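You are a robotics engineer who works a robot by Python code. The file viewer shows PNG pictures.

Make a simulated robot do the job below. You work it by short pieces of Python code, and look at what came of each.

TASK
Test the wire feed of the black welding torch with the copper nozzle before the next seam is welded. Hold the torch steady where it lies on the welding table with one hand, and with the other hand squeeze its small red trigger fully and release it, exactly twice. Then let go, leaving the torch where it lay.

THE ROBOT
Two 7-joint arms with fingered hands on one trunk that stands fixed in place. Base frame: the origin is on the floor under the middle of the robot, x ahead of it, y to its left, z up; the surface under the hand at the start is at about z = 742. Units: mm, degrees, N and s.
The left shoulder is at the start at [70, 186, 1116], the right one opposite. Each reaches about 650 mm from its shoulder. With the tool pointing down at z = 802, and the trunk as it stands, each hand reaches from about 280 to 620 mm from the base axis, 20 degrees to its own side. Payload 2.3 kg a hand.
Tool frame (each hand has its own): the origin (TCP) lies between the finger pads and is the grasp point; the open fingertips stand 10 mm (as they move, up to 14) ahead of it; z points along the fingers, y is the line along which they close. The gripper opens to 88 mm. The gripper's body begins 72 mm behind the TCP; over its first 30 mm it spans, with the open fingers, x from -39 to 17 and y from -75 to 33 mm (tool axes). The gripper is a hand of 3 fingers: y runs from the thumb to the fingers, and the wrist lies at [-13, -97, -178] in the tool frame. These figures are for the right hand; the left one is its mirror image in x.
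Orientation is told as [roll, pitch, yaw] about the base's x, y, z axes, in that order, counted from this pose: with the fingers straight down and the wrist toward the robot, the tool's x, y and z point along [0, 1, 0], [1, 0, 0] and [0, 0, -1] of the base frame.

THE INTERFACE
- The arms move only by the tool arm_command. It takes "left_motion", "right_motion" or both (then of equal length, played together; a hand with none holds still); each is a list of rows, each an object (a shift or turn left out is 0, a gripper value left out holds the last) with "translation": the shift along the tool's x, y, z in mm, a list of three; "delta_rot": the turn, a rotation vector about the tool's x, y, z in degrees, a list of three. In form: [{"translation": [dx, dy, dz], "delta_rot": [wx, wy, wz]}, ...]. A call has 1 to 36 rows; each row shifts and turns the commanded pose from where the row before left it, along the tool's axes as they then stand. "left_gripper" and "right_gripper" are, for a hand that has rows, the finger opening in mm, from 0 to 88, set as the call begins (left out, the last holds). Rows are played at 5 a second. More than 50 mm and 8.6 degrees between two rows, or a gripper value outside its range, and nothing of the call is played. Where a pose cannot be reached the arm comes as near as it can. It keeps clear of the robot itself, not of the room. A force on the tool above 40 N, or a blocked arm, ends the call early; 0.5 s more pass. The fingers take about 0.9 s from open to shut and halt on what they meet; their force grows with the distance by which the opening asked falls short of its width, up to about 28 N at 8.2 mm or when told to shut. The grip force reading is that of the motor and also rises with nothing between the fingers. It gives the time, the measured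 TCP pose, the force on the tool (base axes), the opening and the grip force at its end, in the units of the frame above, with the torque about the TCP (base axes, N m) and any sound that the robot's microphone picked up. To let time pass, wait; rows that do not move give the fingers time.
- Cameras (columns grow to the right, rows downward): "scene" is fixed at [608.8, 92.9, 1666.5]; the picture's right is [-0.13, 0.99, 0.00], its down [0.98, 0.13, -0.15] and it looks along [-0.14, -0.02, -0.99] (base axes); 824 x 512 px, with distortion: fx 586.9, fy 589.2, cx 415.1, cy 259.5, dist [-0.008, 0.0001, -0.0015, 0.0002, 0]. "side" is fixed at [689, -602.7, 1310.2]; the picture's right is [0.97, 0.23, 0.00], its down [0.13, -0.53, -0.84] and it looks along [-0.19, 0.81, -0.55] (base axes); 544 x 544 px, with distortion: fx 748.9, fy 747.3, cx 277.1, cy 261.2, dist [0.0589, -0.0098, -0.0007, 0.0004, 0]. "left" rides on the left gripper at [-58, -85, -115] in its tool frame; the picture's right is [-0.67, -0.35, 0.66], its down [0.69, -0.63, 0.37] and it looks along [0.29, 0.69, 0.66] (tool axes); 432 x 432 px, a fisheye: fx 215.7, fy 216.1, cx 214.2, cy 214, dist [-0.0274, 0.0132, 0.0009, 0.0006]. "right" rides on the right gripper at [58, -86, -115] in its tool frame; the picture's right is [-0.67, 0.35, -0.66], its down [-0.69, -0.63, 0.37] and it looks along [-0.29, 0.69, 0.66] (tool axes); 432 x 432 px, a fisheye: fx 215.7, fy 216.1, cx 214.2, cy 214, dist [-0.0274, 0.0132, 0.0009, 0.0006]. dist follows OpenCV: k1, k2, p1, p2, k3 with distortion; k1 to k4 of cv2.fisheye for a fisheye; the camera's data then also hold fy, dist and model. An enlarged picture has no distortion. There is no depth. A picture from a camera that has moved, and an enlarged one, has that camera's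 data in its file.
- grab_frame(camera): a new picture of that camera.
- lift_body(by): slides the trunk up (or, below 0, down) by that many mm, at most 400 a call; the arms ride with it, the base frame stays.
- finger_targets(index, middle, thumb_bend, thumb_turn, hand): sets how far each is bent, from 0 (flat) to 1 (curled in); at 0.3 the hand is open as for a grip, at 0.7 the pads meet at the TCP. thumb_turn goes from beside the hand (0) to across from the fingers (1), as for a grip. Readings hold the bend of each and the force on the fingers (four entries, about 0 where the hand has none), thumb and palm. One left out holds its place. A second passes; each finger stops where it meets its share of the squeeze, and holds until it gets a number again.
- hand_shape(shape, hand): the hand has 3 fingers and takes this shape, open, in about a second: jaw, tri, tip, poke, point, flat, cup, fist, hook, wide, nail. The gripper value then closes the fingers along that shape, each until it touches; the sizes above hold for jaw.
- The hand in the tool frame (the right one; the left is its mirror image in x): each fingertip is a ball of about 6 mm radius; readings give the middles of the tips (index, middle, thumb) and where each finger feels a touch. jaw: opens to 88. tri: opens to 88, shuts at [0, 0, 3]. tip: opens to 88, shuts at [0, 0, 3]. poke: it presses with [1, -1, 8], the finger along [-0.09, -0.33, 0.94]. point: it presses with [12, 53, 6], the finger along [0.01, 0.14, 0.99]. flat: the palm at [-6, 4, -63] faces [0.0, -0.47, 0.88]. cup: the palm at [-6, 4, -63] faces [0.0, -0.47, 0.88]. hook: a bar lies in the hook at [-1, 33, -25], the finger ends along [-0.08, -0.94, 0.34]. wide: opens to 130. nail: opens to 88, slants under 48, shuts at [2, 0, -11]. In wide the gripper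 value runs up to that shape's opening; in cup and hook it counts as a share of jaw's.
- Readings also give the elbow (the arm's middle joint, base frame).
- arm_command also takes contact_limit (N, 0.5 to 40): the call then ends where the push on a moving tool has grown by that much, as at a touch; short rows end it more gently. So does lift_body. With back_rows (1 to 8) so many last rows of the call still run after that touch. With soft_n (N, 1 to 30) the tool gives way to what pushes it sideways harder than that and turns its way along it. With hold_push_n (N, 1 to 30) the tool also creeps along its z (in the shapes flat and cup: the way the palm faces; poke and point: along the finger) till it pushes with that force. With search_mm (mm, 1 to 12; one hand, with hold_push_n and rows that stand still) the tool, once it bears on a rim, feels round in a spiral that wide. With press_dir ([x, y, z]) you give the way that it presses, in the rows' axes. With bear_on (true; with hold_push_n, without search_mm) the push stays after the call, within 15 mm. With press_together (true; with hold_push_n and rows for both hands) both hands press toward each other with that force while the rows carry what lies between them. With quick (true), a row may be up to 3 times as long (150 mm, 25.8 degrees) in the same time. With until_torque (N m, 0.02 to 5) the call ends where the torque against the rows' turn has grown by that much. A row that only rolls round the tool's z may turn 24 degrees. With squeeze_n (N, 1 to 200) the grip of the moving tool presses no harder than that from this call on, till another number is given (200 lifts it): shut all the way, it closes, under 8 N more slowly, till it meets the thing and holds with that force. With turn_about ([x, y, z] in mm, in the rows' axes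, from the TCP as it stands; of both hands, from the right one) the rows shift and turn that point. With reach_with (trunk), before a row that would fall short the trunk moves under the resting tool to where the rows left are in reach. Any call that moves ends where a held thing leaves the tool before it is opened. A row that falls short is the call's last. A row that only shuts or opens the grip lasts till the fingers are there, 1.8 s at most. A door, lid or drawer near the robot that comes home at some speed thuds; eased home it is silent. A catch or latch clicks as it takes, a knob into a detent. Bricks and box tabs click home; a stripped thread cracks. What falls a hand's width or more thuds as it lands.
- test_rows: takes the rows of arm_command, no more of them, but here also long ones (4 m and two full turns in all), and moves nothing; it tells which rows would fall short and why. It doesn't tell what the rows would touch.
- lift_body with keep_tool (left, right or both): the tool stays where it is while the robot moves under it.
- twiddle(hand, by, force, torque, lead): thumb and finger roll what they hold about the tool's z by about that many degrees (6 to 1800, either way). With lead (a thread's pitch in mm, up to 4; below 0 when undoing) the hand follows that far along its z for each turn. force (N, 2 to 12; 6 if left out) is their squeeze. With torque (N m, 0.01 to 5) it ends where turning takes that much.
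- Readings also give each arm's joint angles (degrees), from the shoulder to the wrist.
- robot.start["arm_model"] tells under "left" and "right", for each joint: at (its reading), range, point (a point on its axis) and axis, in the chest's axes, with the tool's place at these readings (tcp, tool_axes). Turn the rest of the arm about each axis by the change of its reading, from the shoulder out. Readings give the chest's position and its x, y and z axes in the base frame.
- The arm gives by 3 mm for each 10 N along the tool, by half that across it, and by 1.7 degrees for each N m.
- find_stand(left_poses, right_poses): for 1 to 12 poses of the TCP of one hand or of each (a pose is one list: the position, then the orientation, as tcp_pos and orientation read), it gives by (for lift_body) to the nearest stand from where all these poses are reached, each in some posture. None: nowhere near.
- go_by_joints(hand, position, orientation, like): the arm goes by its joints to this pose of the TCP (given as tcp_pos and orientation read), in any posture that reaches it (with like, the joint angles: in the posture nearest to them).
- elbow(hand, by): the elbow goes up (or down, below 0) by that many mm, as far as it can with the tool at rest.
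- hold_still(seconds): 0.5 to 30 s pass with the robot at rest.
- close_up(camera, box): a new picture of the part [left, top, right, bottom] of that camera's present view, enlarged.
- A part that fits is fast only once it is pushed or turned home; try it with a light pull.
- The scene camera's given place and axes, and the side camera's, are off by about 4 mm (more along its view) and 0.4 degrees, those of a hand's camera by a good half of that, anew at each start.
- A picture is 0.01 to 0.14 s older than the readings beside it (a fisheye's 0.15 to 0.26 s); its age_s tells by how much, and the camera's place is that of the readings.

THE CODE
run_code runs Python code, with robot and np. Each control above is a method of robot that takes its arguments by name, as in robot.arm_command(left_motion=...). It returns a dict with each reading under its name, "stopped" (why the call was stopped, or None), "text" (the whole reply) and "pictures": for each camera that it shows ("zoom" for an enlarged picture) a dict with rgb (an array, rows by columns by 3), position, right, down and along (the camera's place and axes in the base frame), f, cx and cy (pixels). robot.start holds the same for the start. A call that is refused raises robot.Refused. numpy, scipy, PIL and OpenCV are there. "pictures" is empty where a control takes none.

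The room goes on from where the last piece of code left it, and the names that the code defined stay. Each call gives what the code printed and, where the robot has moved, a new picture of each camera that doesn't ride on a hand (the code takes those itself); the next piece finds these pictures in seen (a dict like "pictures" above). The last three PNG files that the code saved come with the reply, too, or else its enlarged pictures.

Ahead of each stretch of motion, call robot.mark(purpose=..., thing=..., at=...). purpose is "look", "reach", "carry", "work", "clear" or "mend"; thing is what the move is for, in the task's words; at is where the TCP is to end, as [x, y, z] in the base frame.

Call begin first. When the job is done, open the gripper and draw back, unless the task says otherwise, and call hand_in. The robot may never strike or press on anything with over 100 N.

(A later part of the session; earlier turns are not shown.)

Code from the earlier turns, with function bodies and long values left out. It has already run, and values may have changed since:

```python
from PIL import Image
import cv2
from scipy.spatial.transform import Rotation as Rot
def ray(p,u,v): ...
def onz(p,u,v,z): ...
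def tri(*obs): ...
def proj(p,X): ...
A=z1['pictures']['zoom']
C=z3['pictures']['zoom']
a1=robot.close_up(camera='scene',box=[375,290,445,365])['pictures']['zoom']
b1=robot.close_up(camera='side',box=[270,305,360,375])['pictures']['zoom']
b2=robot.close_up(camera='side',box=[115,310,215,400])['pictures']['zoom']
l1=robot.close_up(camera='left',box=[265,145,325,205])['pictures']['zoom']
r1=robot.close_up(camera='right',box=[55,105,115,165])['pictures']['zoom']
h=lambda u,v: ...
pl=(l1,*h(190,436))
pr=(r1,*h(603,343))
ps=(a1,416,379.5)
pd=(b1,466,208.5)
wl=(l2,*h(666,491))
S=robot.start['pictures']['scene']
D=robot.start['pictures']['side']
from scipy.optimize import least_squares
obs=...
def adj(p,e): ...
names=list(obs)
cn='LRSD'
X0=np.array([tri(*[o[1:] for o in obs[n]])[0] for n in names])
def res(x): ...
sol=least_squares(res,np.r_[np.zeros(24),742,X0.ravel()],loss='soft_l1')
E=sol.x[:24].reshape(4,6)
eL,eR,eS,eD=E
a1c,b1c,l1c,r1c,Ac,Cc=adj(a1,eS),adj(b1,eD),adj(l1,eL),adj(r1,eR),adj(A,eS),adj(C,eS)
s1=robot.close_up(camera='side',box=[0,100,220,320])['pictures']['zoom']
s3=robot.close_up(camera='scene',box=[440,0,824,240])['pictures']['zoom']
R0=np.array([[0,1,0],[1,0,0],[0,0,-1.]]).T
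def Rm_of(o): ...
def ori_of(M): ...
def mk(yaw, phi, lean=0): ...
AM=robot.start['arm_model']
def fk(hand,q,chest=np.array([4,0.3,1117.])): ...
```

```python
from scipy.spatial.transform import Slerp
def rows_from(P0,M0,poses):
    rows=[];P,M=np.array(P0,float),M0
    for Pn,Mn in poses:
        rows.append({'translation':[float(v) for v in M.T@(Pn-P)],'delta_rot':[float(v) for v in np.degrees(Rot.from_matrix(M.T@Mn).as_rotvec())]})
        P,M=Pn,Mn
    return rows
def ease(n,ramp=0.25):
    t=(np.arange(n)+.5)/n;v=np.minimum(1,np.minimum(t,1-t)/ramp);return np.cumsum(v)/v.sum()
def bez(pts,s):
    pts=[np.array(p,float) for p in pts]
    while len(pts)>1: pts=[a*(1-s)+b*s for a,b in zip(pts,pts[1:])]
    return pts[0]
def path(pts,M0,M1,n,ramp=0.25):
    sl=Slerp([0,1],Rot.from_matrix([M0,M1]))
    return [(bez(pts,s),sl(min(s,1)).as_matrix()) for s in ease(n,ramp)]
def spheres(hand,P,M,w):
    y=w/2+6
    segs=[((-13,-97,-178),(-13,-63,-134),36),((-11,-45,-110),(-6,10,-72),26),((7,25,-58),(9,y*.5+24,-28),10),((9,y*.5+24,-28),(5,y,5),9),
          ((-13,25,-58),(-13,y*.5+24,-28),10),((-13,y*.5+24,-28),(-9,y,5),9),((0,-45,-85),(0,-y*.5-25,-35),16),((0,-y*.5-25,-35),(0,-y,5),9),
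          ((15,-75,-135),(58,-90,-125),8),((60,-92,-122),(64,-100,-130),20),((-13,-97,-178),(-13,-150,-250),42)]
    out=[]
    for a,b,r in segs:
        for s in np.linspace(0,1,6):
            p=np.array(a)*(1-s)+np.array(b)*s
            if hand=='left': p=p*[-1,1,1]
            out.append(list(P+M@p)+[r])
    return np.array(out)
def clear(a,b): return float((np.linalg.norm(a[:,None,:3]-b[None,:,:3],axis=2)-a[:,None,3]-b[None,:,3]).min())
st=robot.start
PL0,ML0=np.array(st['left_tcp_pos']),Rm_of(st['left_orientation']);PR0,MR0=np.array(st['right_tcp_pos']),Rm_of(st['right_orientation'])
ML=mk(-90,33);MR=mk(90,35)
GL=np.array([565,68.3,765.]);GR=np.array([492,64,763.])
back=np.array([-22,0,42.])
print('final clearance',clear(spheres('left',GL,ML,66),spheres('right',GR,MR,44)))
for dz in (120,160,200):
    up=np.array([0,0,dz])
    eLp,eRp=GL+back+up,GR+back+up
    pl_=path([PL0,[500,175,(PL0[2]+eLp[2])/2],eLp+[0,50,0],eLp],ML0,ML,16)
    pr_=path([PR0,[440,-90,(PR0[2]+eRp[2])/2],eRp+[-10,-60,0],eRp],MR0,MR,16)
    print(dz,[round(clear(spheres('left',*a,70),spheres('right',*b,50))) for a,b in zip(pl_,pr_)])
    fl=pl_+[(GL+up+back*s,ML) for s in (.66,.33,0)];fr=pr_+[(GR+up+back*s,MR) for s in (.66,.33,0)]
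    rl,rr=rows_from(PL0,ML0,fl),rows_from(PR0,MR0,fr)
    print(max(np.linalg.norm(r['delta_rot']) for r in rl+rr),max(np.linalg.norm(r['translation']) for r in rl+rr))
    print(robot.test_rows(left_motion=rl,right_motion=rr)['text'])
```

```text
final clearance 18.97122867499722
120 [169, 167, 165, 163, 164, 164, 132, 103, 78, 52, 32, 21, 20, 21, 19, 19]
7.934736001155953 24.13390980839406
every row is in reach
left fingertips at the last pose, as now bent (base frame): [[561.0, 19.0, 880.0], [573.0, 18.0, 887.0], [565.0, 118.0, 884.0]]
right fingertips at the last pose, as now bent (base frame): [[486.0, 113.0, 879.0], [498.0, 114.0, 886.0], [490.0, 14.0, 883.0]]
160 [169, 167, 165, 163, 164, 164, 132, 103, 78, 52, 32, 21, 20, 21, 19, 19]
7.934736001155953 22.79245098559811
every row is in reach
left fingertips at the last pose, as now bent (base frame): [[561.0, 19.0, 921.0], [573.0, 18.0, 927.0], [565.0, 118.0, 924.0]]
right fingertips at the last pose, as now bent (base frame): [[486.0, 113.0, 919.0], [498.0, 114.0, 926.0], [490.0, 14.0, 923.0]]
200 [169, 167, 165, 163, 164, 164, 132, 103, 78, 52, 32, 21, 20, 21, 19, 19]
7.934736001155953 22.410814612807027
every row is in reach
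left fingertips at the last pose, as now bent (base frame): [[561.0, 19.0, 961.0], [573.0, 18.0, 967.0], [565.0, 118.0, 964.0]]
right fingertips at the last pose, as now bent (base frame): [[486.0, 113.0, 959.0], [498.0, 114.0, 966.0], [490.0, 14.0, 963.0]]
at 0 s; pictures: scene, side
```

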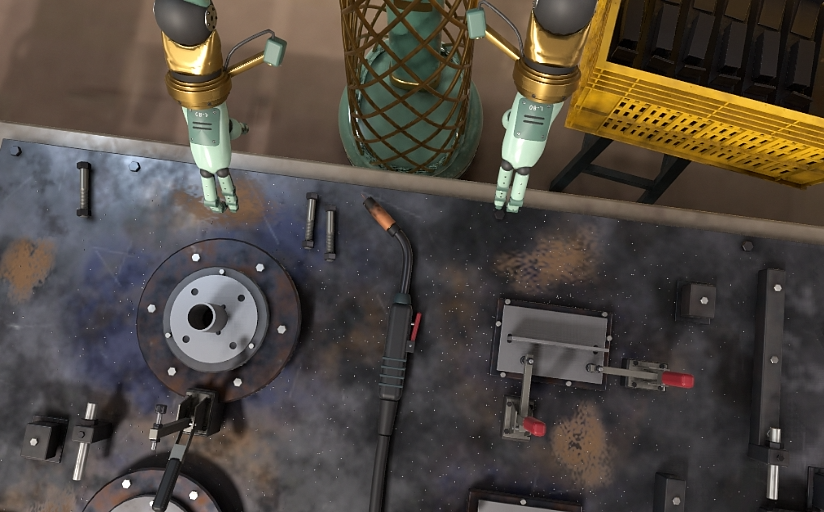

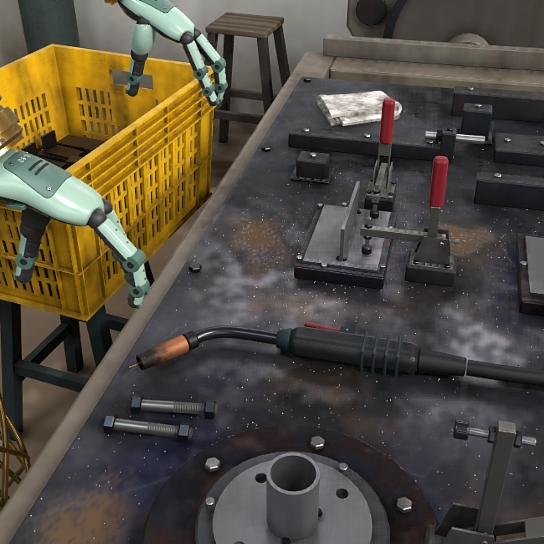

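```python
def show(r,keys=('tcp_pos','orientation','ft_force','wrist_torque','gripper_width','grasp_force','finger forces','fingertips','joint angles','elbow')):
    print('t',r['time'],'stopped',r['stopped'])
    for hd in ('left','right'):
        print(hd,{k:r.get(hd+'_'+k) for k in keys})
dz=160;up=np.array([0,0,dz])
eLp,eRp=GL+back+up,GR+back+up
pl_=path([PL0,[500,175,(PL0[2]+eLp[2])/2],eLp+[0,50,0],eLp],ML0,ML,16)
pr_=path([PR0,[440,-90,(PR0[2]+eRp[2])/2],eRp+[-10,-60,0],eRp],MR0,MR,16)
robot.mark(purpose='reach',thing='black welding torch',at=[float(v) for v in GR+back])
r=robot.arm_command(left_motion=rows_from(PL0,ML0,pl_),right_motion=rows_from(PR0,MR0,pr_),left_gripper=70,right_gripper=44)
print(r['text'])
if r['stopped'] is None and np.linalg.norm(np.array(r['left_tcp_pos'])-eLp)<6 and np.linalg.norm(np.array(r['right_tcp_pos'])-eRp)<6:
    r=robot.lift_body(by=-dz);print(r['text'])
    L=robot.grab_frame(camera='left')['pictures']['left'];R=robot.grab_frame(camera='right')['pictures']['right']
    Image.fromarray(np.hstack([L['rgb'],R['rgb']])).resize((1728,864),Image.LANCZOS).save('hands.png')
```

```text
time: 4.5
left_tcp_pos: [542.3, 68.2, 966.5]
left_orientation: [33.1, 0.0, -90.1]
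left_ft_force: [0.1, 0.1, -0.1]
left_wrist_torque: [-0.02, 0.01, 0.01]
left_gripper_width: 69.1
left_grasp_force: 0.0
left_shape: jaw
left_bend: [0.38, 0.38, 0.39, 0.98]
left_finger forces: [0.0, 0.1, 0.0, 0.0, 0.0, 0.1]
left_fingertips: [[-5.2, 41.4, 3.3], [9.4, 41.6, 3.2], [0.0, -42.0, 2.0]]
left_joint angles: [108.7, 27.6, 59.0, 73.6, -43.5, -29.7, -79.0]
left_elbow: [270.8, 274.3, 1175.3]
right_tcp_pos: [467.7, 65.2, 966.2]
right_orientation: [-35.0, 0.0, 89.8]
right_ft_force: [-0.4, -0.8, 0.2]
right_wrist_torque: [0.01, 0.02, 0.04]
right_gripper_width: 42.0
right_grasp_force: 0.2
right_shape: jaw
right_bend: [0.51, 0.5, 0.51, 1.0]
right_finger forces: [0.0, 0.0, 0.0, 0.0, 0.0, 0.0]
right_fingertips: [[5.0, 27.7, 2.2], [-9.1, 28.3, 4.3], [0.2, -27.7, 2.5]]
right_joint angles: [130.6, -3.7, 36.0, 93.2, -42.6, 1.7, -41.1]
right_elbow: [254.4, -158.7, 1249.8]
left joints allow a turn about the tool's z of: [40.0, -80.0]
right joints allow a turn about the tool's z of: [10.0, -70.0]
trunk travel left (down, up): [-674.0, 166.0]
chest position: [6.7, 2.2, 1115.1]
chest axes: [[1.0, 0.0, -0.0057], [0.0, 1.0, -0.0012], [0.0057, 0.0012, 1.0]]
time: 6.9
left_tcp_pos: [542.2, 67.9, 806.3]
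left_orientation: [33.1, 0.1, -90.1]
left_ft_force: [-0.9, 0.5, 0.0]
left_wrist_torque: [-0.01, 0.03, -0.03]
left_gripper_width: 69.1
left_grasp_force: 0.0
left_shape: jaw
left_bend: [0.38, 0.38, 0.39, 0.98]
left_finger forces: [0.1, 0.0, 0.1, 0.0, 0.0, 0.1]
left_fingertips: [[-5.2, 41.4, 3.3], [9.4, 41.6, 3.2], [0.0, -42.0, 2.0]]
left_joint angles: [108.1, 27.8, 59.9, 73.3, -44.4, -30.2, -78.8]
left_elbow: [276.9, 273.1, 1012.8]
right_tcp_pos: [467.0, 64.6, 806.7]
right_orientation: [-35.0, 0.0, 89.8]
right_ft_force: [0.4, 0.3, 0.1]
right_wrist_torque: [0.0, 0.01, -0.01]
right_gripper_width: 42.0
right_grasp_force: 0.1
right_shape: jaw
right_bend: [0.51, 0.5, 0.51, 1.0]
right_finger forces: [0.0, 0.0, 0.0, 0.0, 0.1, 0.0]
right_fingertips: [[5.0, 27.7, 2.2], [-9.1, 28.3, 4.3], [0.2, -27.7, 2.5]]
right_joint angles: [130.4, -3.6, 36.1, 93.3, -37.2, 1.8, -46.7]
right_elbow: [255.3, -159.0, 1090.6]
trunk travel left (down, up): [-514.0, 326.0]
chest position: [5.9, 1.4, 956.8]
chest axes: [[1.0, 0.0, -0.0057], [0.0, 1.0, -0.0012], [0.0057, 0.0012, 1.0]]
at 7 s; pictures: scene, side, hands.png
```

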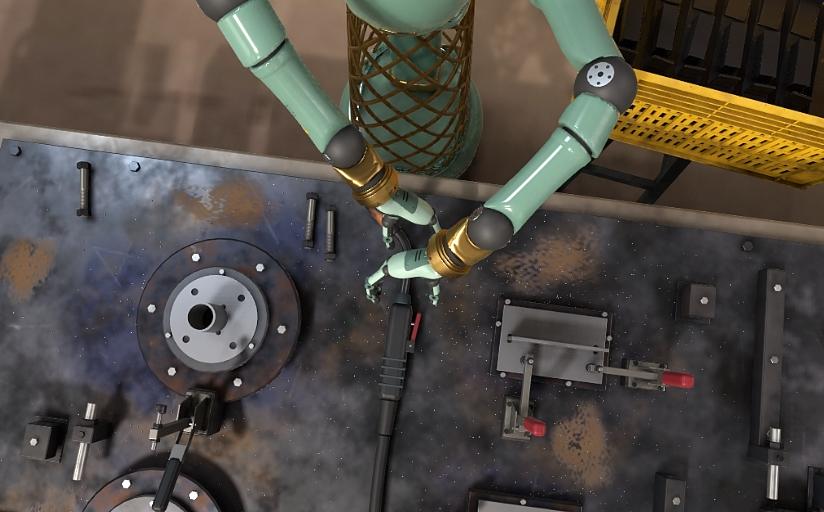

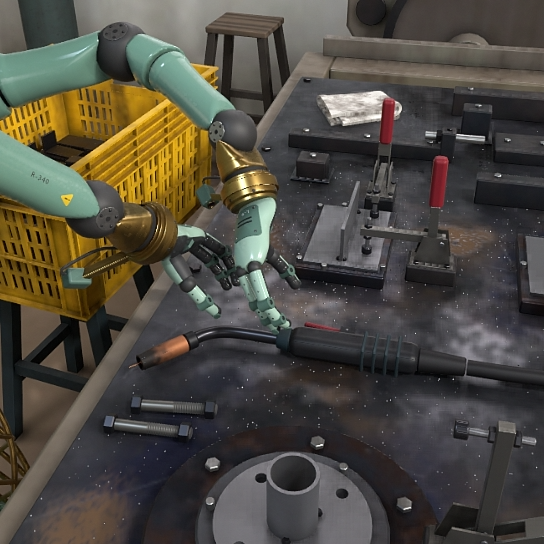

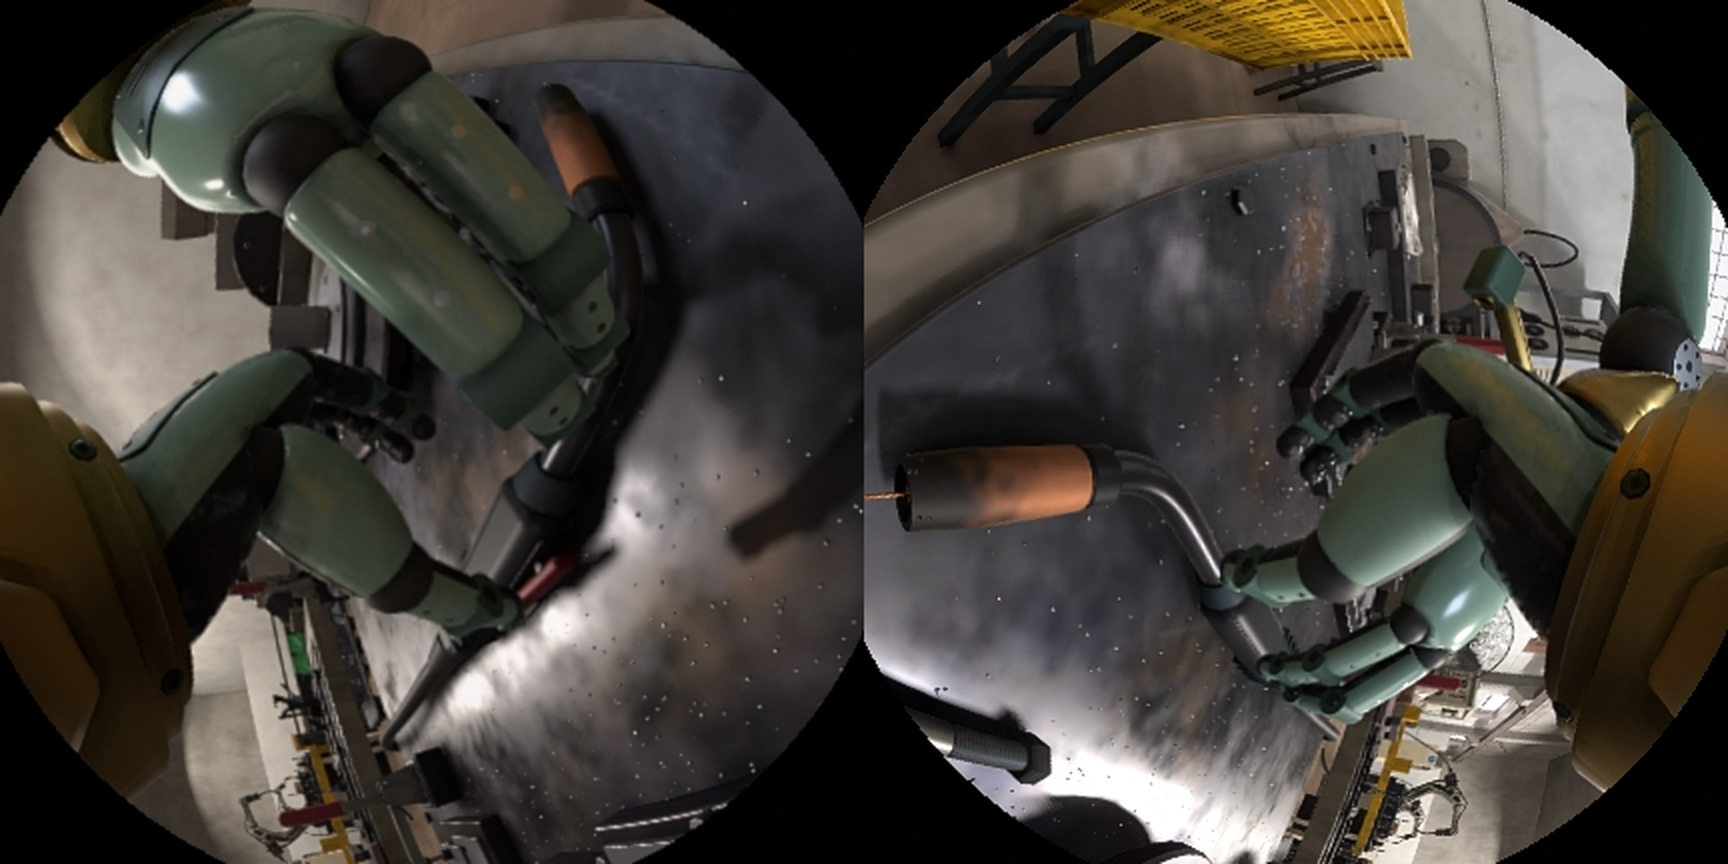

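```python
l3=robot.close_up(camera='left',box=[235,205,335,315])['pictures']['zoom']
r3=robot.close_up(camera='right',box=[110,215,230,345])['pictures']['zoom']
s4=robot.close_up(camera='scene',box=[355,225,455,365])['pictures']['zoom']
pts={'tipTop':[559.8,92,764.8],'tipBot':[561.2,92.3,750],'pivot':[610,85.2,769.1],'neck0':[531.4,64,758.5],'n500':[500,64,758.5],'n474':[473.8,62.1,758.5],'d6':[527.6,99.2,743.9],'d7':[531.9,87.5,743.9],'d8':[508.3,48.5,743.9],'d2':[534.9,33.4,743.9],'d1':[546.5,15.5,744],'d10':[588,130.7,743.9],'d11':[542.9,148.4,744]}
def over(p,name,k=2,gain=1.0):
    im=cv2.resize(np.clip(255*(p['rgb']/255.)**gain,0,255).astype(np.uint8),None,fx=k,fy=k,interpolation=cv2.INTER_CUBIC)
    for n,X in pts.items():
        u,v=(proj(p,[X])[0]+.5)*k-.5
        if abs(u)<5000 and abs(v)<5000:
            cv2.circle(im,(int(round(u)),int(round(v))),5,(0,255,255),1);cv2.putText(im,n,(int(u)+7,int(v)),0,0.5,(255,255,0),1)
    Image.fromarray(im).save(name)
over(l3,'l3.png',2,0.6);over(r3,'r3.png',2,0.6);over(adj(s4,eS),'s4.png',2)
```

```text
at 7 s; pictures: l3.png, r3.png, s4.png
```

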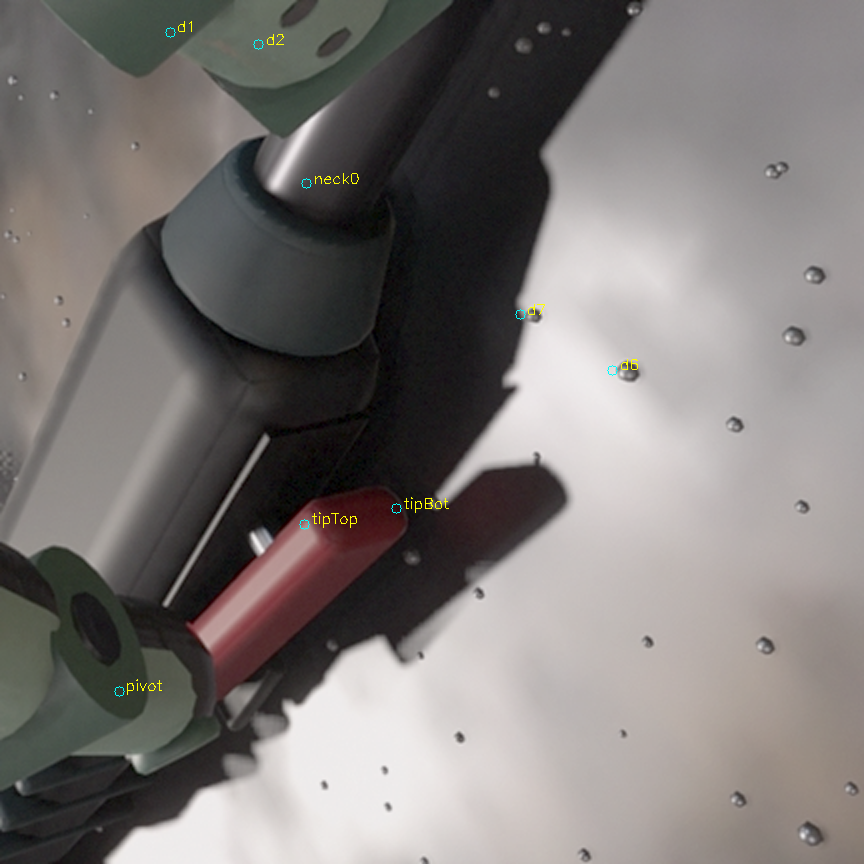

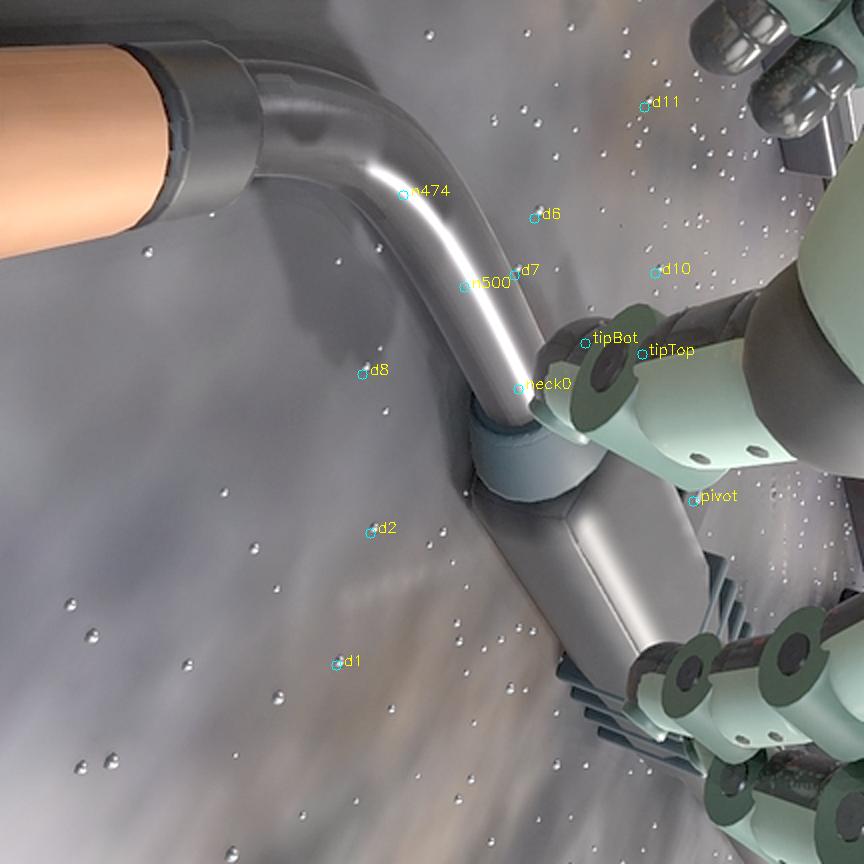

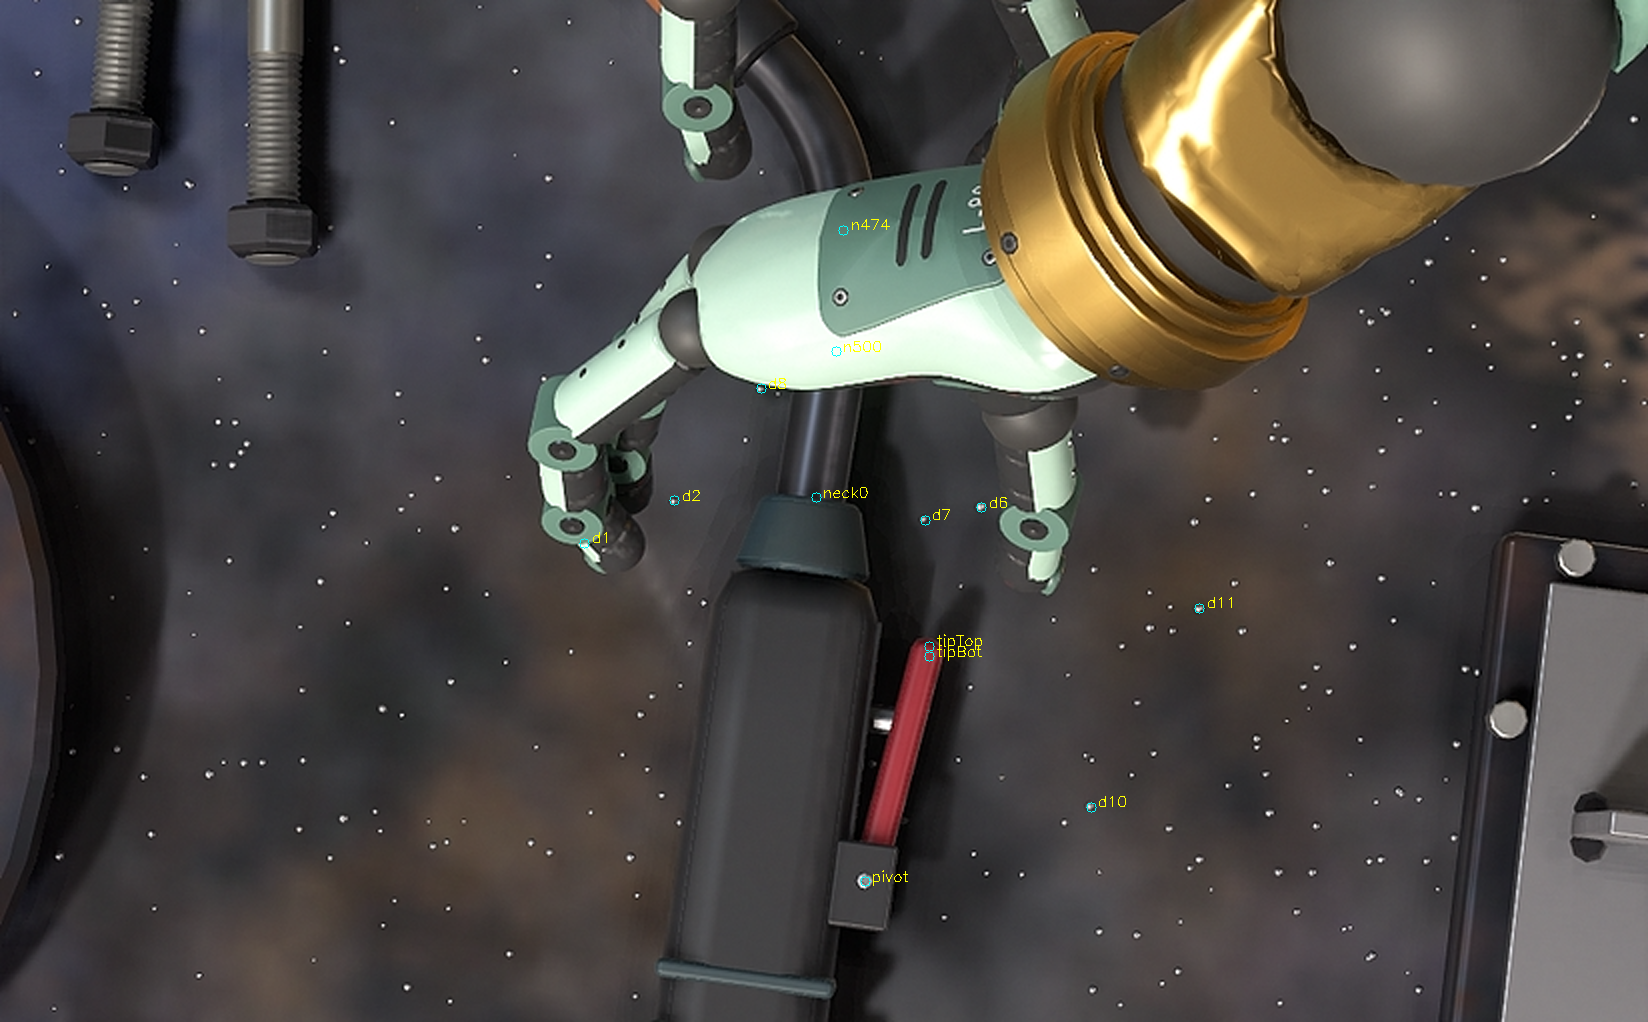

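```python
obs['d6']+=[('L',l3,*h(628,372)),('R',r3,*h(540,211))]
obs['d7']+=[('L',l3,*h(534,315)),('R',r3,*h(519,268))]
obs['d8']+=[('R',r3,*h(367,367))]
obs['d2']+=[('R',r3,*h(375,528))]
obs['d1']+=[('R',r3,*h(340,661))]
obs['d11']+=[('R',r3,*h(649,101))]
obs['d10']+=[('R',r3,*h(660,268))]
def adjc(p,e):
    Cm=np.array([p['right'],p['down'],p['along']]).T
    return adj(p,np.r_[Cm@e[:3],Cm@e[3:]])
def res(x):
    E=x[:24].reshape(4,6);X=x[25:].reshape(-1,3);zt=x[24];r=[]
    for i,n in enumerate(names):
        for c,p,u,v in obs[n]:
            o,d=ray(adjc(p,E[cn.index(c)]),u,v);w=X[i]-o;r+=list((w-d*(w@d))/0.3)
        if n[0]=='d': r.append((X[i][2]-zt-0.5)/0.3)
    for j,c in enumerate(cn):
        s=(1.5,0.15) if c in 'LR' else (2.7,0.27)
        r+=list(E[j,:3]/s[0])+list(E[j,3:]/s[1])
    r.append((zt-742)/2)
    return np.array(r)
sol=least_squares(res,np.r_[np.zeros(24),742,X0.ravel()],loss='soft_l1')
E=sol.x[:24].reshape(4,6);print(np.round(E,2).tolist(),sol.x[24],sol.cost)
for n,X in zip(names,sol.x[25:].reshape(-1,3)): print(n,X)
eL,eR,eS,eD=E
a1c,l1c,r1c,Cc,l3c,r3c=adjc(a1,eS),adjc(l1,eL),adjc(r1,eR),adjc(C,eS),adjc(l3,eL),adjc(r3,eR)
print('trig top tip',tri((a1c,474,162),(l1c,*h(345,628)),(r1c,*h(355,392)),(l3c,*h(318,520))))
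print('trig bottom tip',tri((l1c,*h(368,660)),(r1c,*h(352,446)),(l3c,*h(395,505))))
for n,(u,v) in dict(bodyfrontL=(275,135),bodyL=(235,440),bodyR=(392,440),tipout=(489,168),baseout=(446,345),collar1=(370,25),plate=(430,145),tipin=(459,163)).items():
    print(n,onz(a1c,u,v,758))
for n,(u,v) in dict(neck0=(421,222),neck1=(427,150),n2=(425,186)).items(): print(n,onz(Cc,u,v,758))
```

```text
[[-0.52, 0.35, 1.33, 0.0, 0.04, -0.08], [-1.75, 1.25, 1.96, -0.09, -0.1, -0.11], [-0.35, -0.01, -1.65, -0.04, -0.02, 0.09], [0.3, -1.58, -0.32, 0.13, 0.02, -0.08]] 742.5192871951941 6.287726520648298
d1 [546.9  15.5 743.1]
d2 [535.3  33.4 743. ]
d3 [612.1  34.8 743.1]
d4 [581.8  32.8 743. ]
d5 [577.5  34.5 743. ]
d6 [527.9  99.4 743. ]
d7 [532.2  87.6 743. ]
d8 [508.6  48.6 743. ]
d9 [556.2  42.9 743. ]
d10 [588.3 130.9 743. ]
d11 [543.3 148.5 743. ]
pivot [610.4  85.3 768.2]
wire [384.4 -24.3 758. ]
trig top tip (array([560.1,  92. , 763.8]), [0.5, 0.2, 0.7, 0.6])
trig bottom tip (array([560.7,  92. , 750.6]), [0.8, 0.9, 0.5])
bodyfrontL [560.2  46.3 758. ]
bodyL [629.   46.9 758. ]
bodyR [624.4  81.8 758. ]
tipout [561.2  95.4 758. ]
baseout [601.8  91.  758. ]
collar1 [532.6  64.2 758. ]
plate [557.8  81.4 758. ]
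tipin [560.9  88.5 758. ]
neck0 [531.8  65.2 758. ]
neck1 [474.2  62.2 758. ]
n2 [503.   64.5 758. ]
at 7 s; pictures: none, as the robot has not moved
```

```python
def cur(r,hd): return np.array(r[hd+'_tcp_pos']),Rm_of(r[hd+'_orientation'])
GL=np.array([568,68.0,760.5]);GR=np.array([492,64.2,760.8])
PL,MLc=cur(r,'left');PR,MRc=cur(r,'right')
rl=rows_from(PL,MLc,path([PL,GL],MLc,MLc,7,0.35));rr=rows_from(PR,MRc,path([PR,GR],MRc,MRc,7,0.35))
t=robot.test_rows(left_motion=rl,right_motion=rr)['text'];print(t)
if t.startswith('every row'):
    robot.mark(purpose='reach',thing='black welding torch',at=[float(v) for v in GR])
    r=robot.arm_command(left_motion=rl,right_motion=rr);show(r)
    PR,MRc=cur(r,'right')
    if r['stopped'] is None and abs(PR[1]-GR[1])<1.6 and abs(PR[2]-GR[2])<2.2 and abs(PR[0]-GR[0])<5:
        r=robot.arm_command(right_motion=[{'translation':[0,0,0]}],right_gripper=0,squeeze_n=14);print(r['text'])
    L=robot.grab_frame(camera='left')['pictures']['left'];R=robot.grab_frame(camera='right')['pictures']['right']
    Image.fromarray(np.hstack([L['rgb'],R['rgb']])).resize((1728,864),Image.LANCZOS).save('hands.png')
    s5=robot.close_up(camera='scene',box=[355,245,455,365])['pictures']['zoom'];over(adjc(s5,eS),'s5.png',2)
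    d5=robot.close_up(camera='side',box=[190,270,370,390])['pictures']['zoom'];over(adjc(d5,eD),'d5.png',2)
```

```text
every row is in reach
left fingertips at the last pose, as now bent (base frame): [[565.0, 27.0, 756.0], [577.0, 27.0, 763.0], [569.0, 110.0, 759.0]]
right fingertips at the last pose, as now bent (base frame): [[490.0, 92.0, 755.0], [502.0, 93.0, 762.0], [494.0, 37.0, 758.0]]
t 8.6 stopped None
left {'tcp_pos': [567.9, 66.5, 760.4], 'orientation': [33.0, 0.1, -90.2], 'ft_force': [-0.2, 0.0, -1.7], 'wrist_torque': [-0.01, -0.01, 0.02], 'gripper_width': 69.1, 'grasp_force': 0.0, 'finger forces': [0.0, 0.0, 0.1, 0.1, 0.0, 0.0], 'fingertips': [[-5.2, 41.4, 3.3], [9.4, 41.6, 3.2], [0.0, -42.0, 2.0]], 'joint angles': [95.7, 21.9, 65.7, 56.9, -41.4, -32.9, -90.4], 'elbow': [287.2, 250.4, 968.4]}
right {'tcp_pos': [491.7, 63.8, 759.5], 'orientation': [-35.0, 0.0, 89.8], 'ft_force': [-0.3, -0.5, -0.5], 'wrist_torque': [-0.03, 0.0, 0.0], 'gripper_width': 42.0, 'grasp_force': 0.0, 'finger forces': [0.0, 0.0, 0.0, 0.0, 0.1, 0.1], 'fingertips': [[5.0, 27.7, 2.2], [-9.1, 28.3, 4.3], [0.2, -27.7, 2.5]], 'joint angles': [117.7, -4.1, 35.5, 82.8, -40.9, 1.8, -50.1], 'elbow': [279.8, -155.7, 1046.2]}
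time: 10.3
left_tcp_pos: [567.9, 66.4, 760.1]
left_orientation: [32.9, 0.1, -90.2]
left_ft_force: [-0.2, -0.8, 0.1]
left_mean force: [-0.15, -0.16, 0.05]
left_wrist_torque: [0.03, 0.01, 0.03]
left_gripper_width: 69.1
left_grasp_force: 0.0
left_shape: jaw
left_bend: [0.38, 0.38, 0.39, 0.98]
left_finger forces: [0.0, 0.1, 0.0, 0.0, 0.0, 0.0]
left_fingertips: [[-5.2, 41.4, 3.3], [9.4, 41.6, 3.2], [0.0, -42.0, 2.0]]
left_joint angles: [95.7, 21.9, 65.6, 56.9, -41.4, -32.9, -90.3]
left_elbow: [287.2, 250.4, 968.4]
right_tcp_pos: [491.9, 63.7, 759.3]
right_orientation: [-35.0, 0.0, 89.8]
right_ft_force: [-0.4, -0.8, -0.6]
right_mean force: [-0.13, 0.08, -0.04]
right_wrist_torque: [0.0, -0.04, 0.03]
right_gripper_width: 11.8
right_grasp_force: 11.9
right_shape: jaw
right_bend: [0.67, 0.68, 0.64, 1.0]
right_finger forces: [4.0, 3.1, 0.1, 0.0, 7.1, 0.0]
right_fingertips: [[4.8, 10.1, 2.7], [-8.9, 9.2, 3.3], [0.0, -13.6, 3.0]]
right_touch: [[5.3, 5.9, 1.8], [-7.6, 6.1, 5.7], [0.4, -7.6, 2.6]]
right_joint angles: [117.6, -4.0, 35.5, 82.7, -40.9, 1.8, -50.1]
right_elbow: [278.6, -155.0, 1047.3]
right joints allow a turn about the tool's z of: [20.0, -50.0]
trunk travel left (down, up): [-514.0, 326.0]
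chest position: [6.7, 1.6, 957.7]
chest axes: [[1.0, 0.0, -0.0065], [0.0, 1.0, -0.0011], [0.0065, 0.0011, 1.0]]
at 10 s; pictures: scene, side, hands.png, s5.png, d5.png
```

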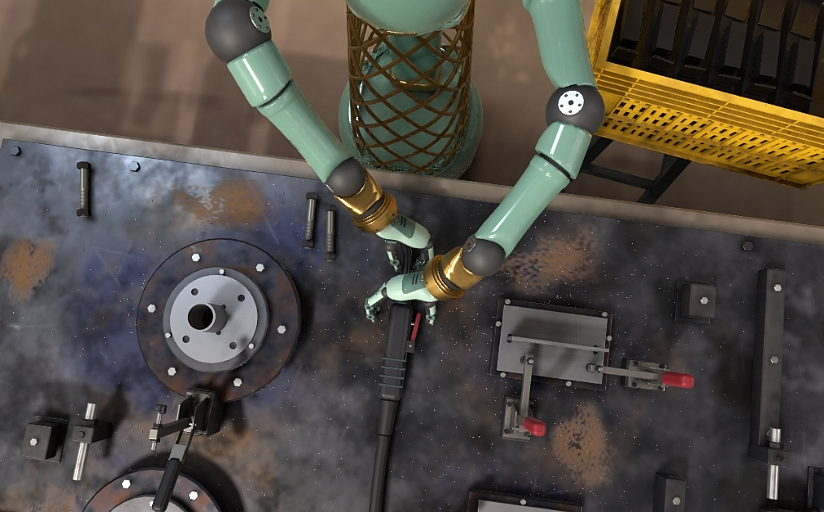

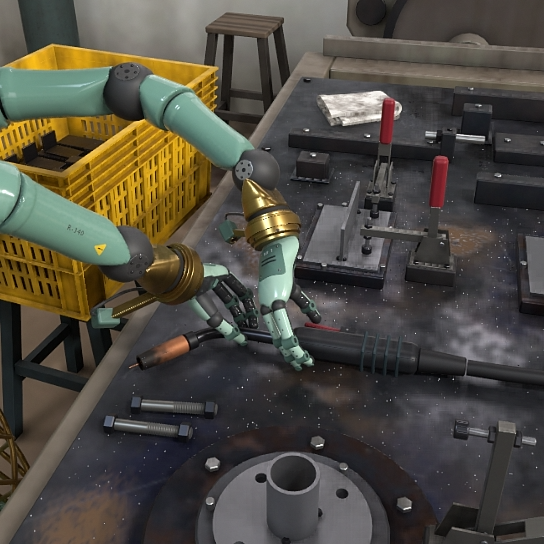

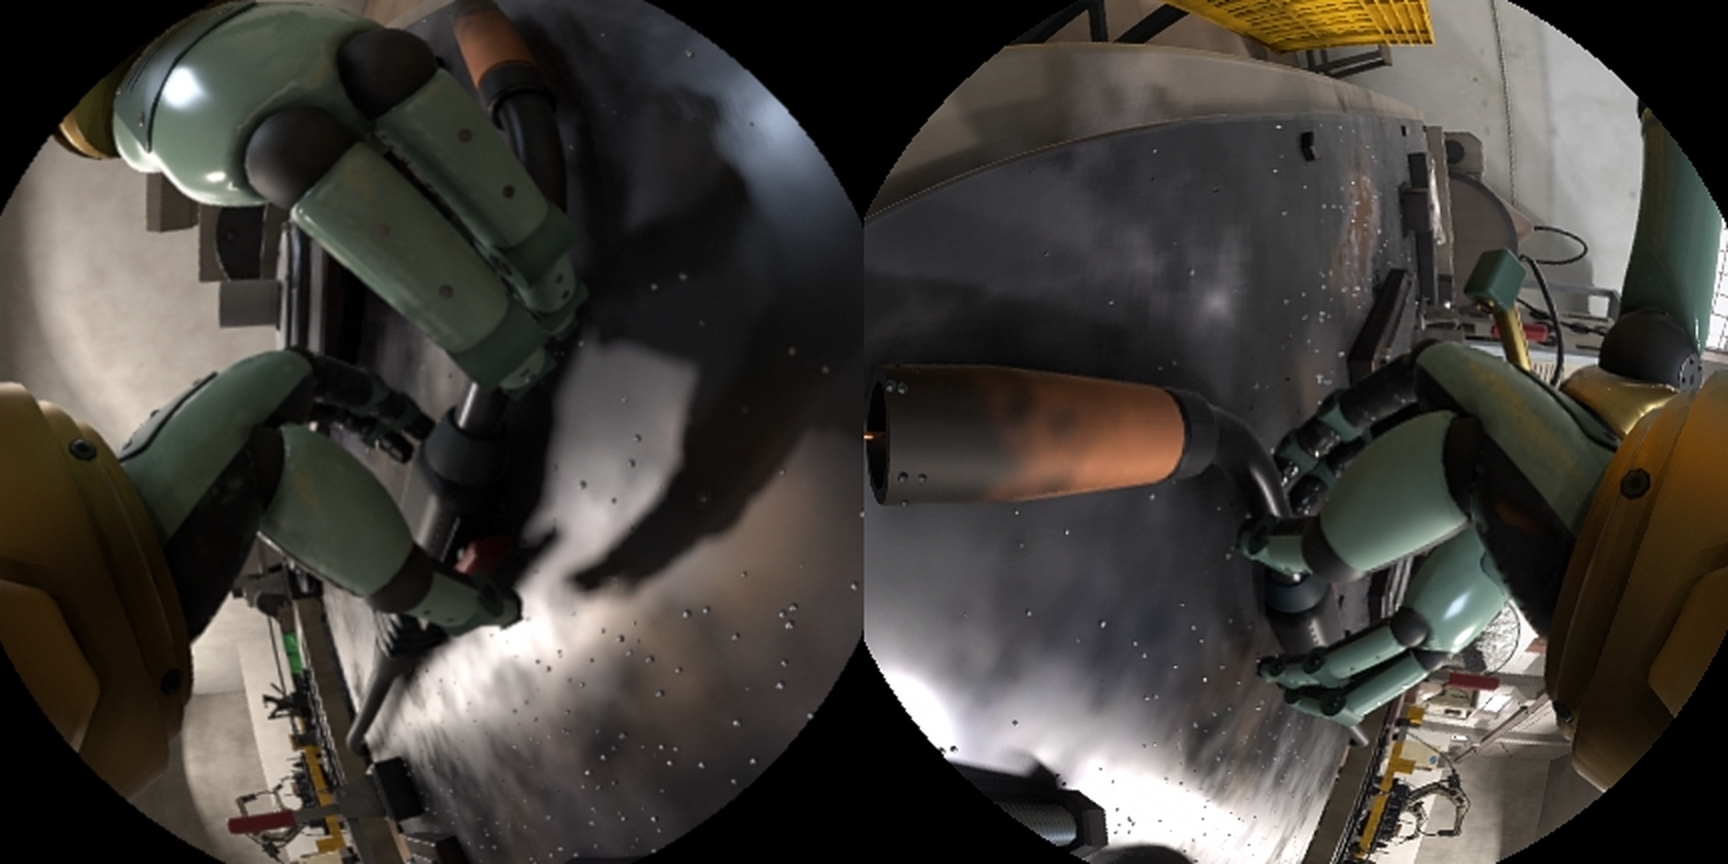

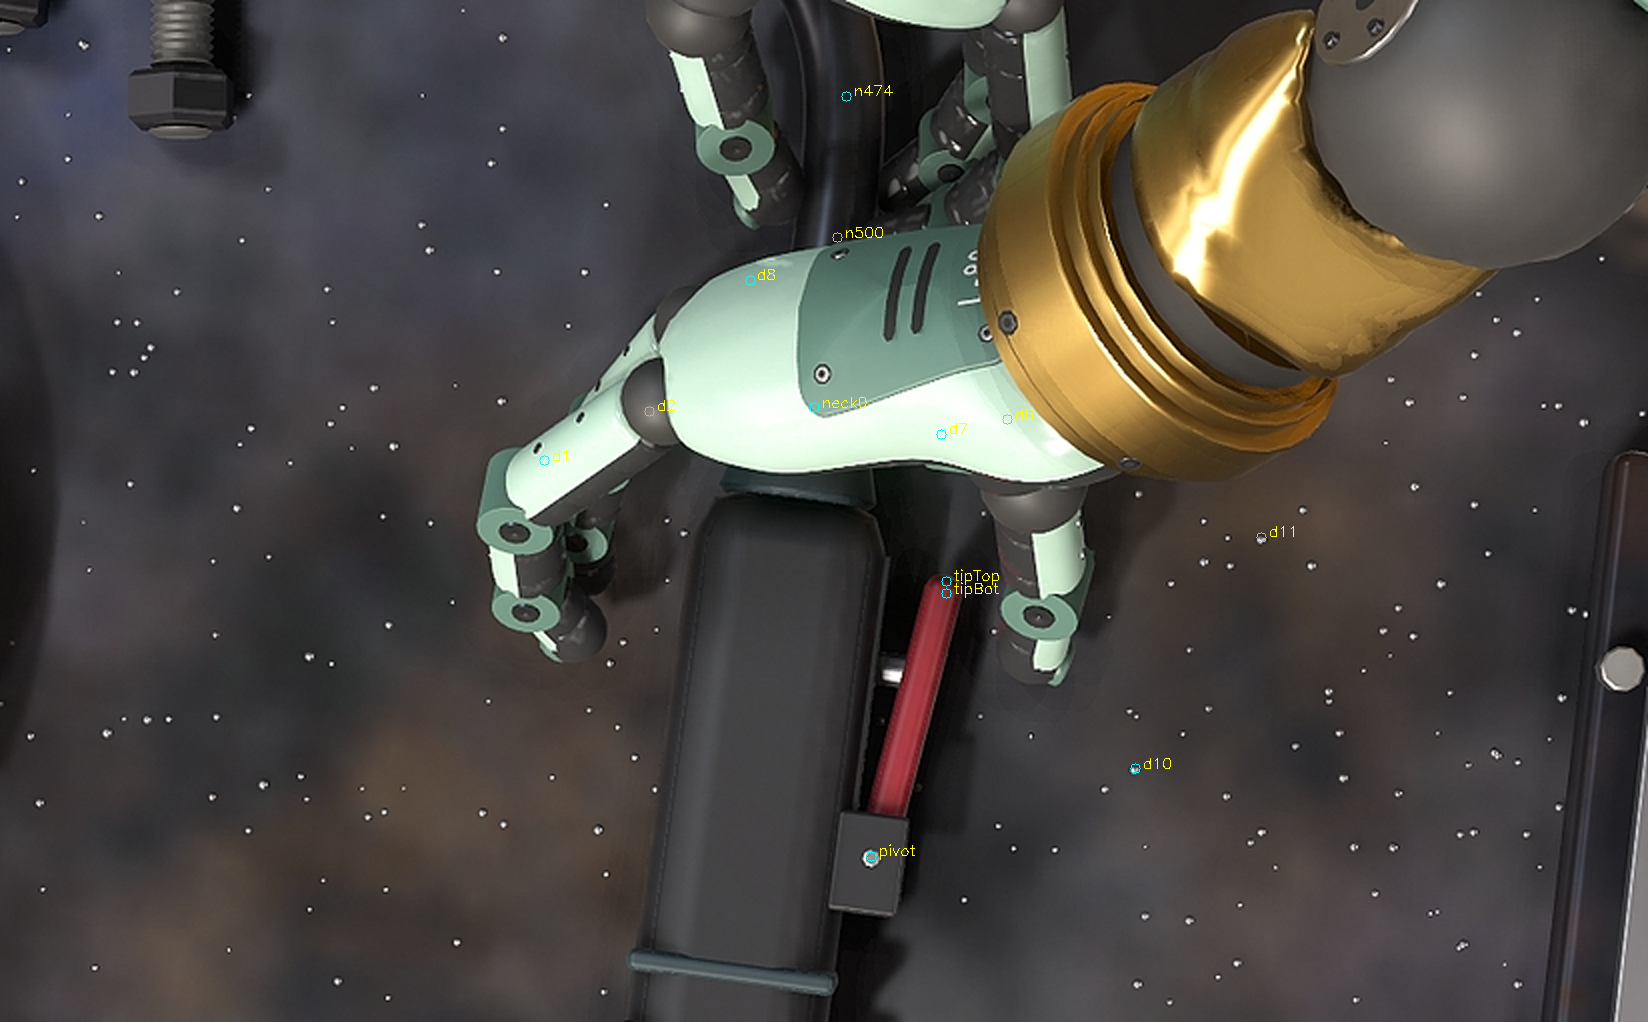

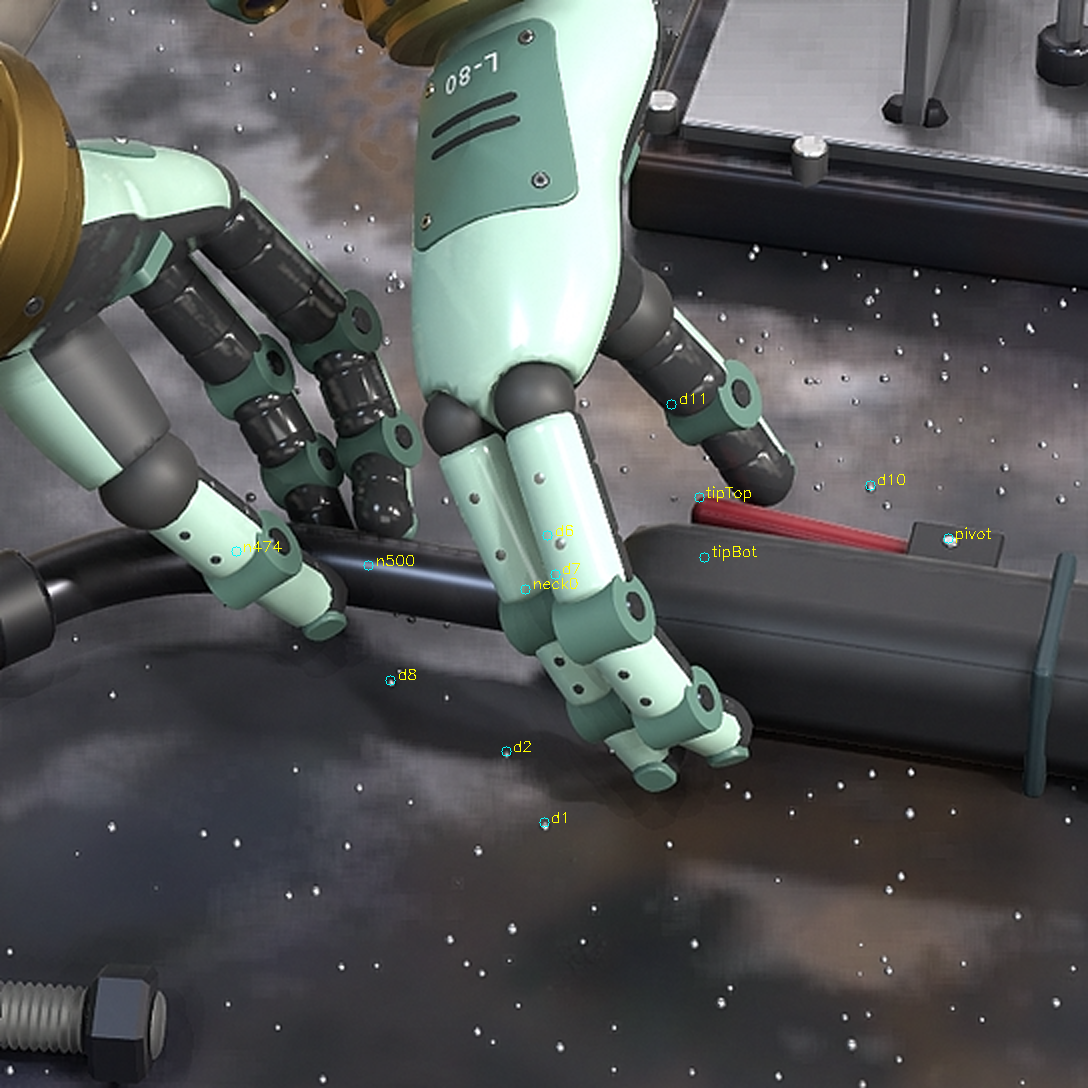

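```python
still=[{'translation':[0,0,0]}]
w0=robot.close_up(camera='side',box=[105,325,195,405])['pictures']['zoom']
PL,_=cur(r,'left')
robot.mark(purpose='work',thing='small red trigger',at=[float(v) for v in PL])
r=robot.arm_command(left_motion=still,left_gripper=30,squeeze_n=26);print(r['text'])
p1=robot.close_up(camera='scene',box=[375,290,445,365])['pictures']['zoom']
Image.fromarray(p1['rgb']).save('press1.png')
released=False
if r['stopped'] is None and r['left_gripper_width']<41.5 and r['left_finger forces'][4]>8:
    r=robot.arm_command(left_motion=still,left_gripper=60);print(r['text']);released=True
    q1=robot.close_up(camera='scene',box=[375,290,445,365])['pictures']['zoom']
    Image.fromarray(q1['rgb']).save('rel1.png')
w1=robot.close_up(camera='side',box=[105,325,195,405])['pictures']['zoom']
Image.fromarray(np.hstack([w0['rgb'],w1['rgb']])).save('wire.png')
print('released',released)
```

```text
time: 11.6
left_tcp_pos: [567.8, 66.7, 760.2]
left_orientation: [32.9, 0.0, -90.2]
left_ft_force: [0.2, 0.8, 0.3]
left_mean force: [-0.2, 0.77, 0.02]
left_wrist_torque: [0.01, -0.05, 0.03]
left_gripper_width: 35.2
left_grasp_force: 24.7
left_shape: jaw
left_bend: [0.53, 0.53, 0.55, 1.0]
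left_finger forces: [15.7, 8.5, 0.1, 0.0, 24.6, 0.0]
left_fingertips: [[-4.6, 25.2, 3.0], [8.8, 26.2, 3.4], [0.4, -25.0, 2.8]]
left_touch: [[-4.8, 21.8, 3.2], [8.5, 22.6, 2.7], [0.5, -22.3, 3.2]]
left_joint angles: [95.8, 21.9, 65.6, 57.0, -41.4, -32.8, -90.3]
left_elbow: [291.2, 252.3, 967.8]
right_tcp_pos: [491.9, 63.7, 759.8]
right_orientation: [-35.0, 0.0, 89.8]
right_ft_force: [-0.6, -0.4, 0.5]
right_mean force: [0.44, -0.92, 0.95]
right_wrist_torque: [-0.02, -0.04, -0.01]
right_gripper_width: 9.3
right_grasp_force: 13.4
right_shape: jaw
right_bend: [0.67, 0.68, 0.65, 1.0]
right_finger forces: [7.6, 4.8, 0.0, 0.0, 12.6, 0.0]
right_fingertips: [[4.8, 10.1, 2.7], [-8.9, 9.2, 3.3], [0.0, -11.9, 1.7]]
right_touch: [[5.3, 6.1, 3.7], [-7.1, 5.9, 5.2], [0.1, -8.3, 2.6]]
right_joint angles: [117.7, -4.0, 35.5, 82.8, -40.9, 1.9, -50.1]
right_elbow: [280.9, -154.3, 1042.4]
left joints allow a turn about the tool's z of: [20.0, -80.0]
trunk travel left (down, up): [-514.0, 326.0]
chest position: [6.7, 1.7, 957.8]
chest axes: [[1.0, 0.0001, -0.0064], [-0.0001, 1.0, -0.0012], [0.0064, 0.0012, 1.0]]
heard: click
time: 12.8
left_tcp_pos: [567.7, 66.4, 760.3]
left_orientation: [32.9, 0.1, -90.1]
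left_ft_force: [-0.5, 0.4, -0.9]
left_mean force: [-0.1, 0.55, 0.03]
left_wrist_torque: [0.0, -0.01, -0.03]
left_gripper_width: 60.0
left_grasp_force: 0.1
left_shape: jaw
left_bend: [0.42, 0.43, 0.43, 0.99]
left_finger forces: [0.0, 0.1, 0.1, 0.0, 0.0, 0.1]
left_fingertips: [[-4.9, 35.6, 3.4], [10.3, 35.4, 3.2], [0.2, -38.4, 3.5]]
left_joint angles: [95.7, 21.9, 65.6, 56.9, -41.4, -32.9, -90.3]
left_elbow: [289.7, 253.9, 965.3]
right_tcp_pos: [491.7, 63.8, 759.9]
right_orientation: [-35.0, 0.0, 89.8]
right_ft_force: [-0.2, -0.4, 1.8]
right_mean force: [0.63, -0.29, 1.6]
right_wrist_torque: [0.0, -0.03, 0.0]
right_gripper_width: 8.0
right_grasp_force: 13.8
right_shape: jaw
right_bend: [0.67, 0.68, 0.65, 1.0]
right_finger forces: [7.3, 6.4, 0.0, 0.0, 13.3, 0.1]
right_fingertips: [[4.8, 10.1, 2.7], [-8.6, 8.1, 3.0], [0.0, -11.9, 1.7]]
right_touch: [[5.1, 6.0, 2.8], [-8.3, 6.0, 6.3], [0.0, -8.1, 2.9]]
right_joint angles: [117.7, -4.1, 35.5, 82.7, -40.9, 1.8, -50.1]
right_elbow: [280.9, -154.3, 1042.4]
left joints allow a turn about the tool's z of: [20.0, -80.0]
trunk travel left (down, up): [-514.0, 326.0]
chest position: [6.3, 1.4, 957.8]
chest axes: [[1.0, -0.0001, -0.0061], [0.0001, 1.0, -0.001], [0.0061, 0.001, 1.0]]
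released True
at 13 s; pictures: scene, side, press1.png, rel1.png, wire.png
```

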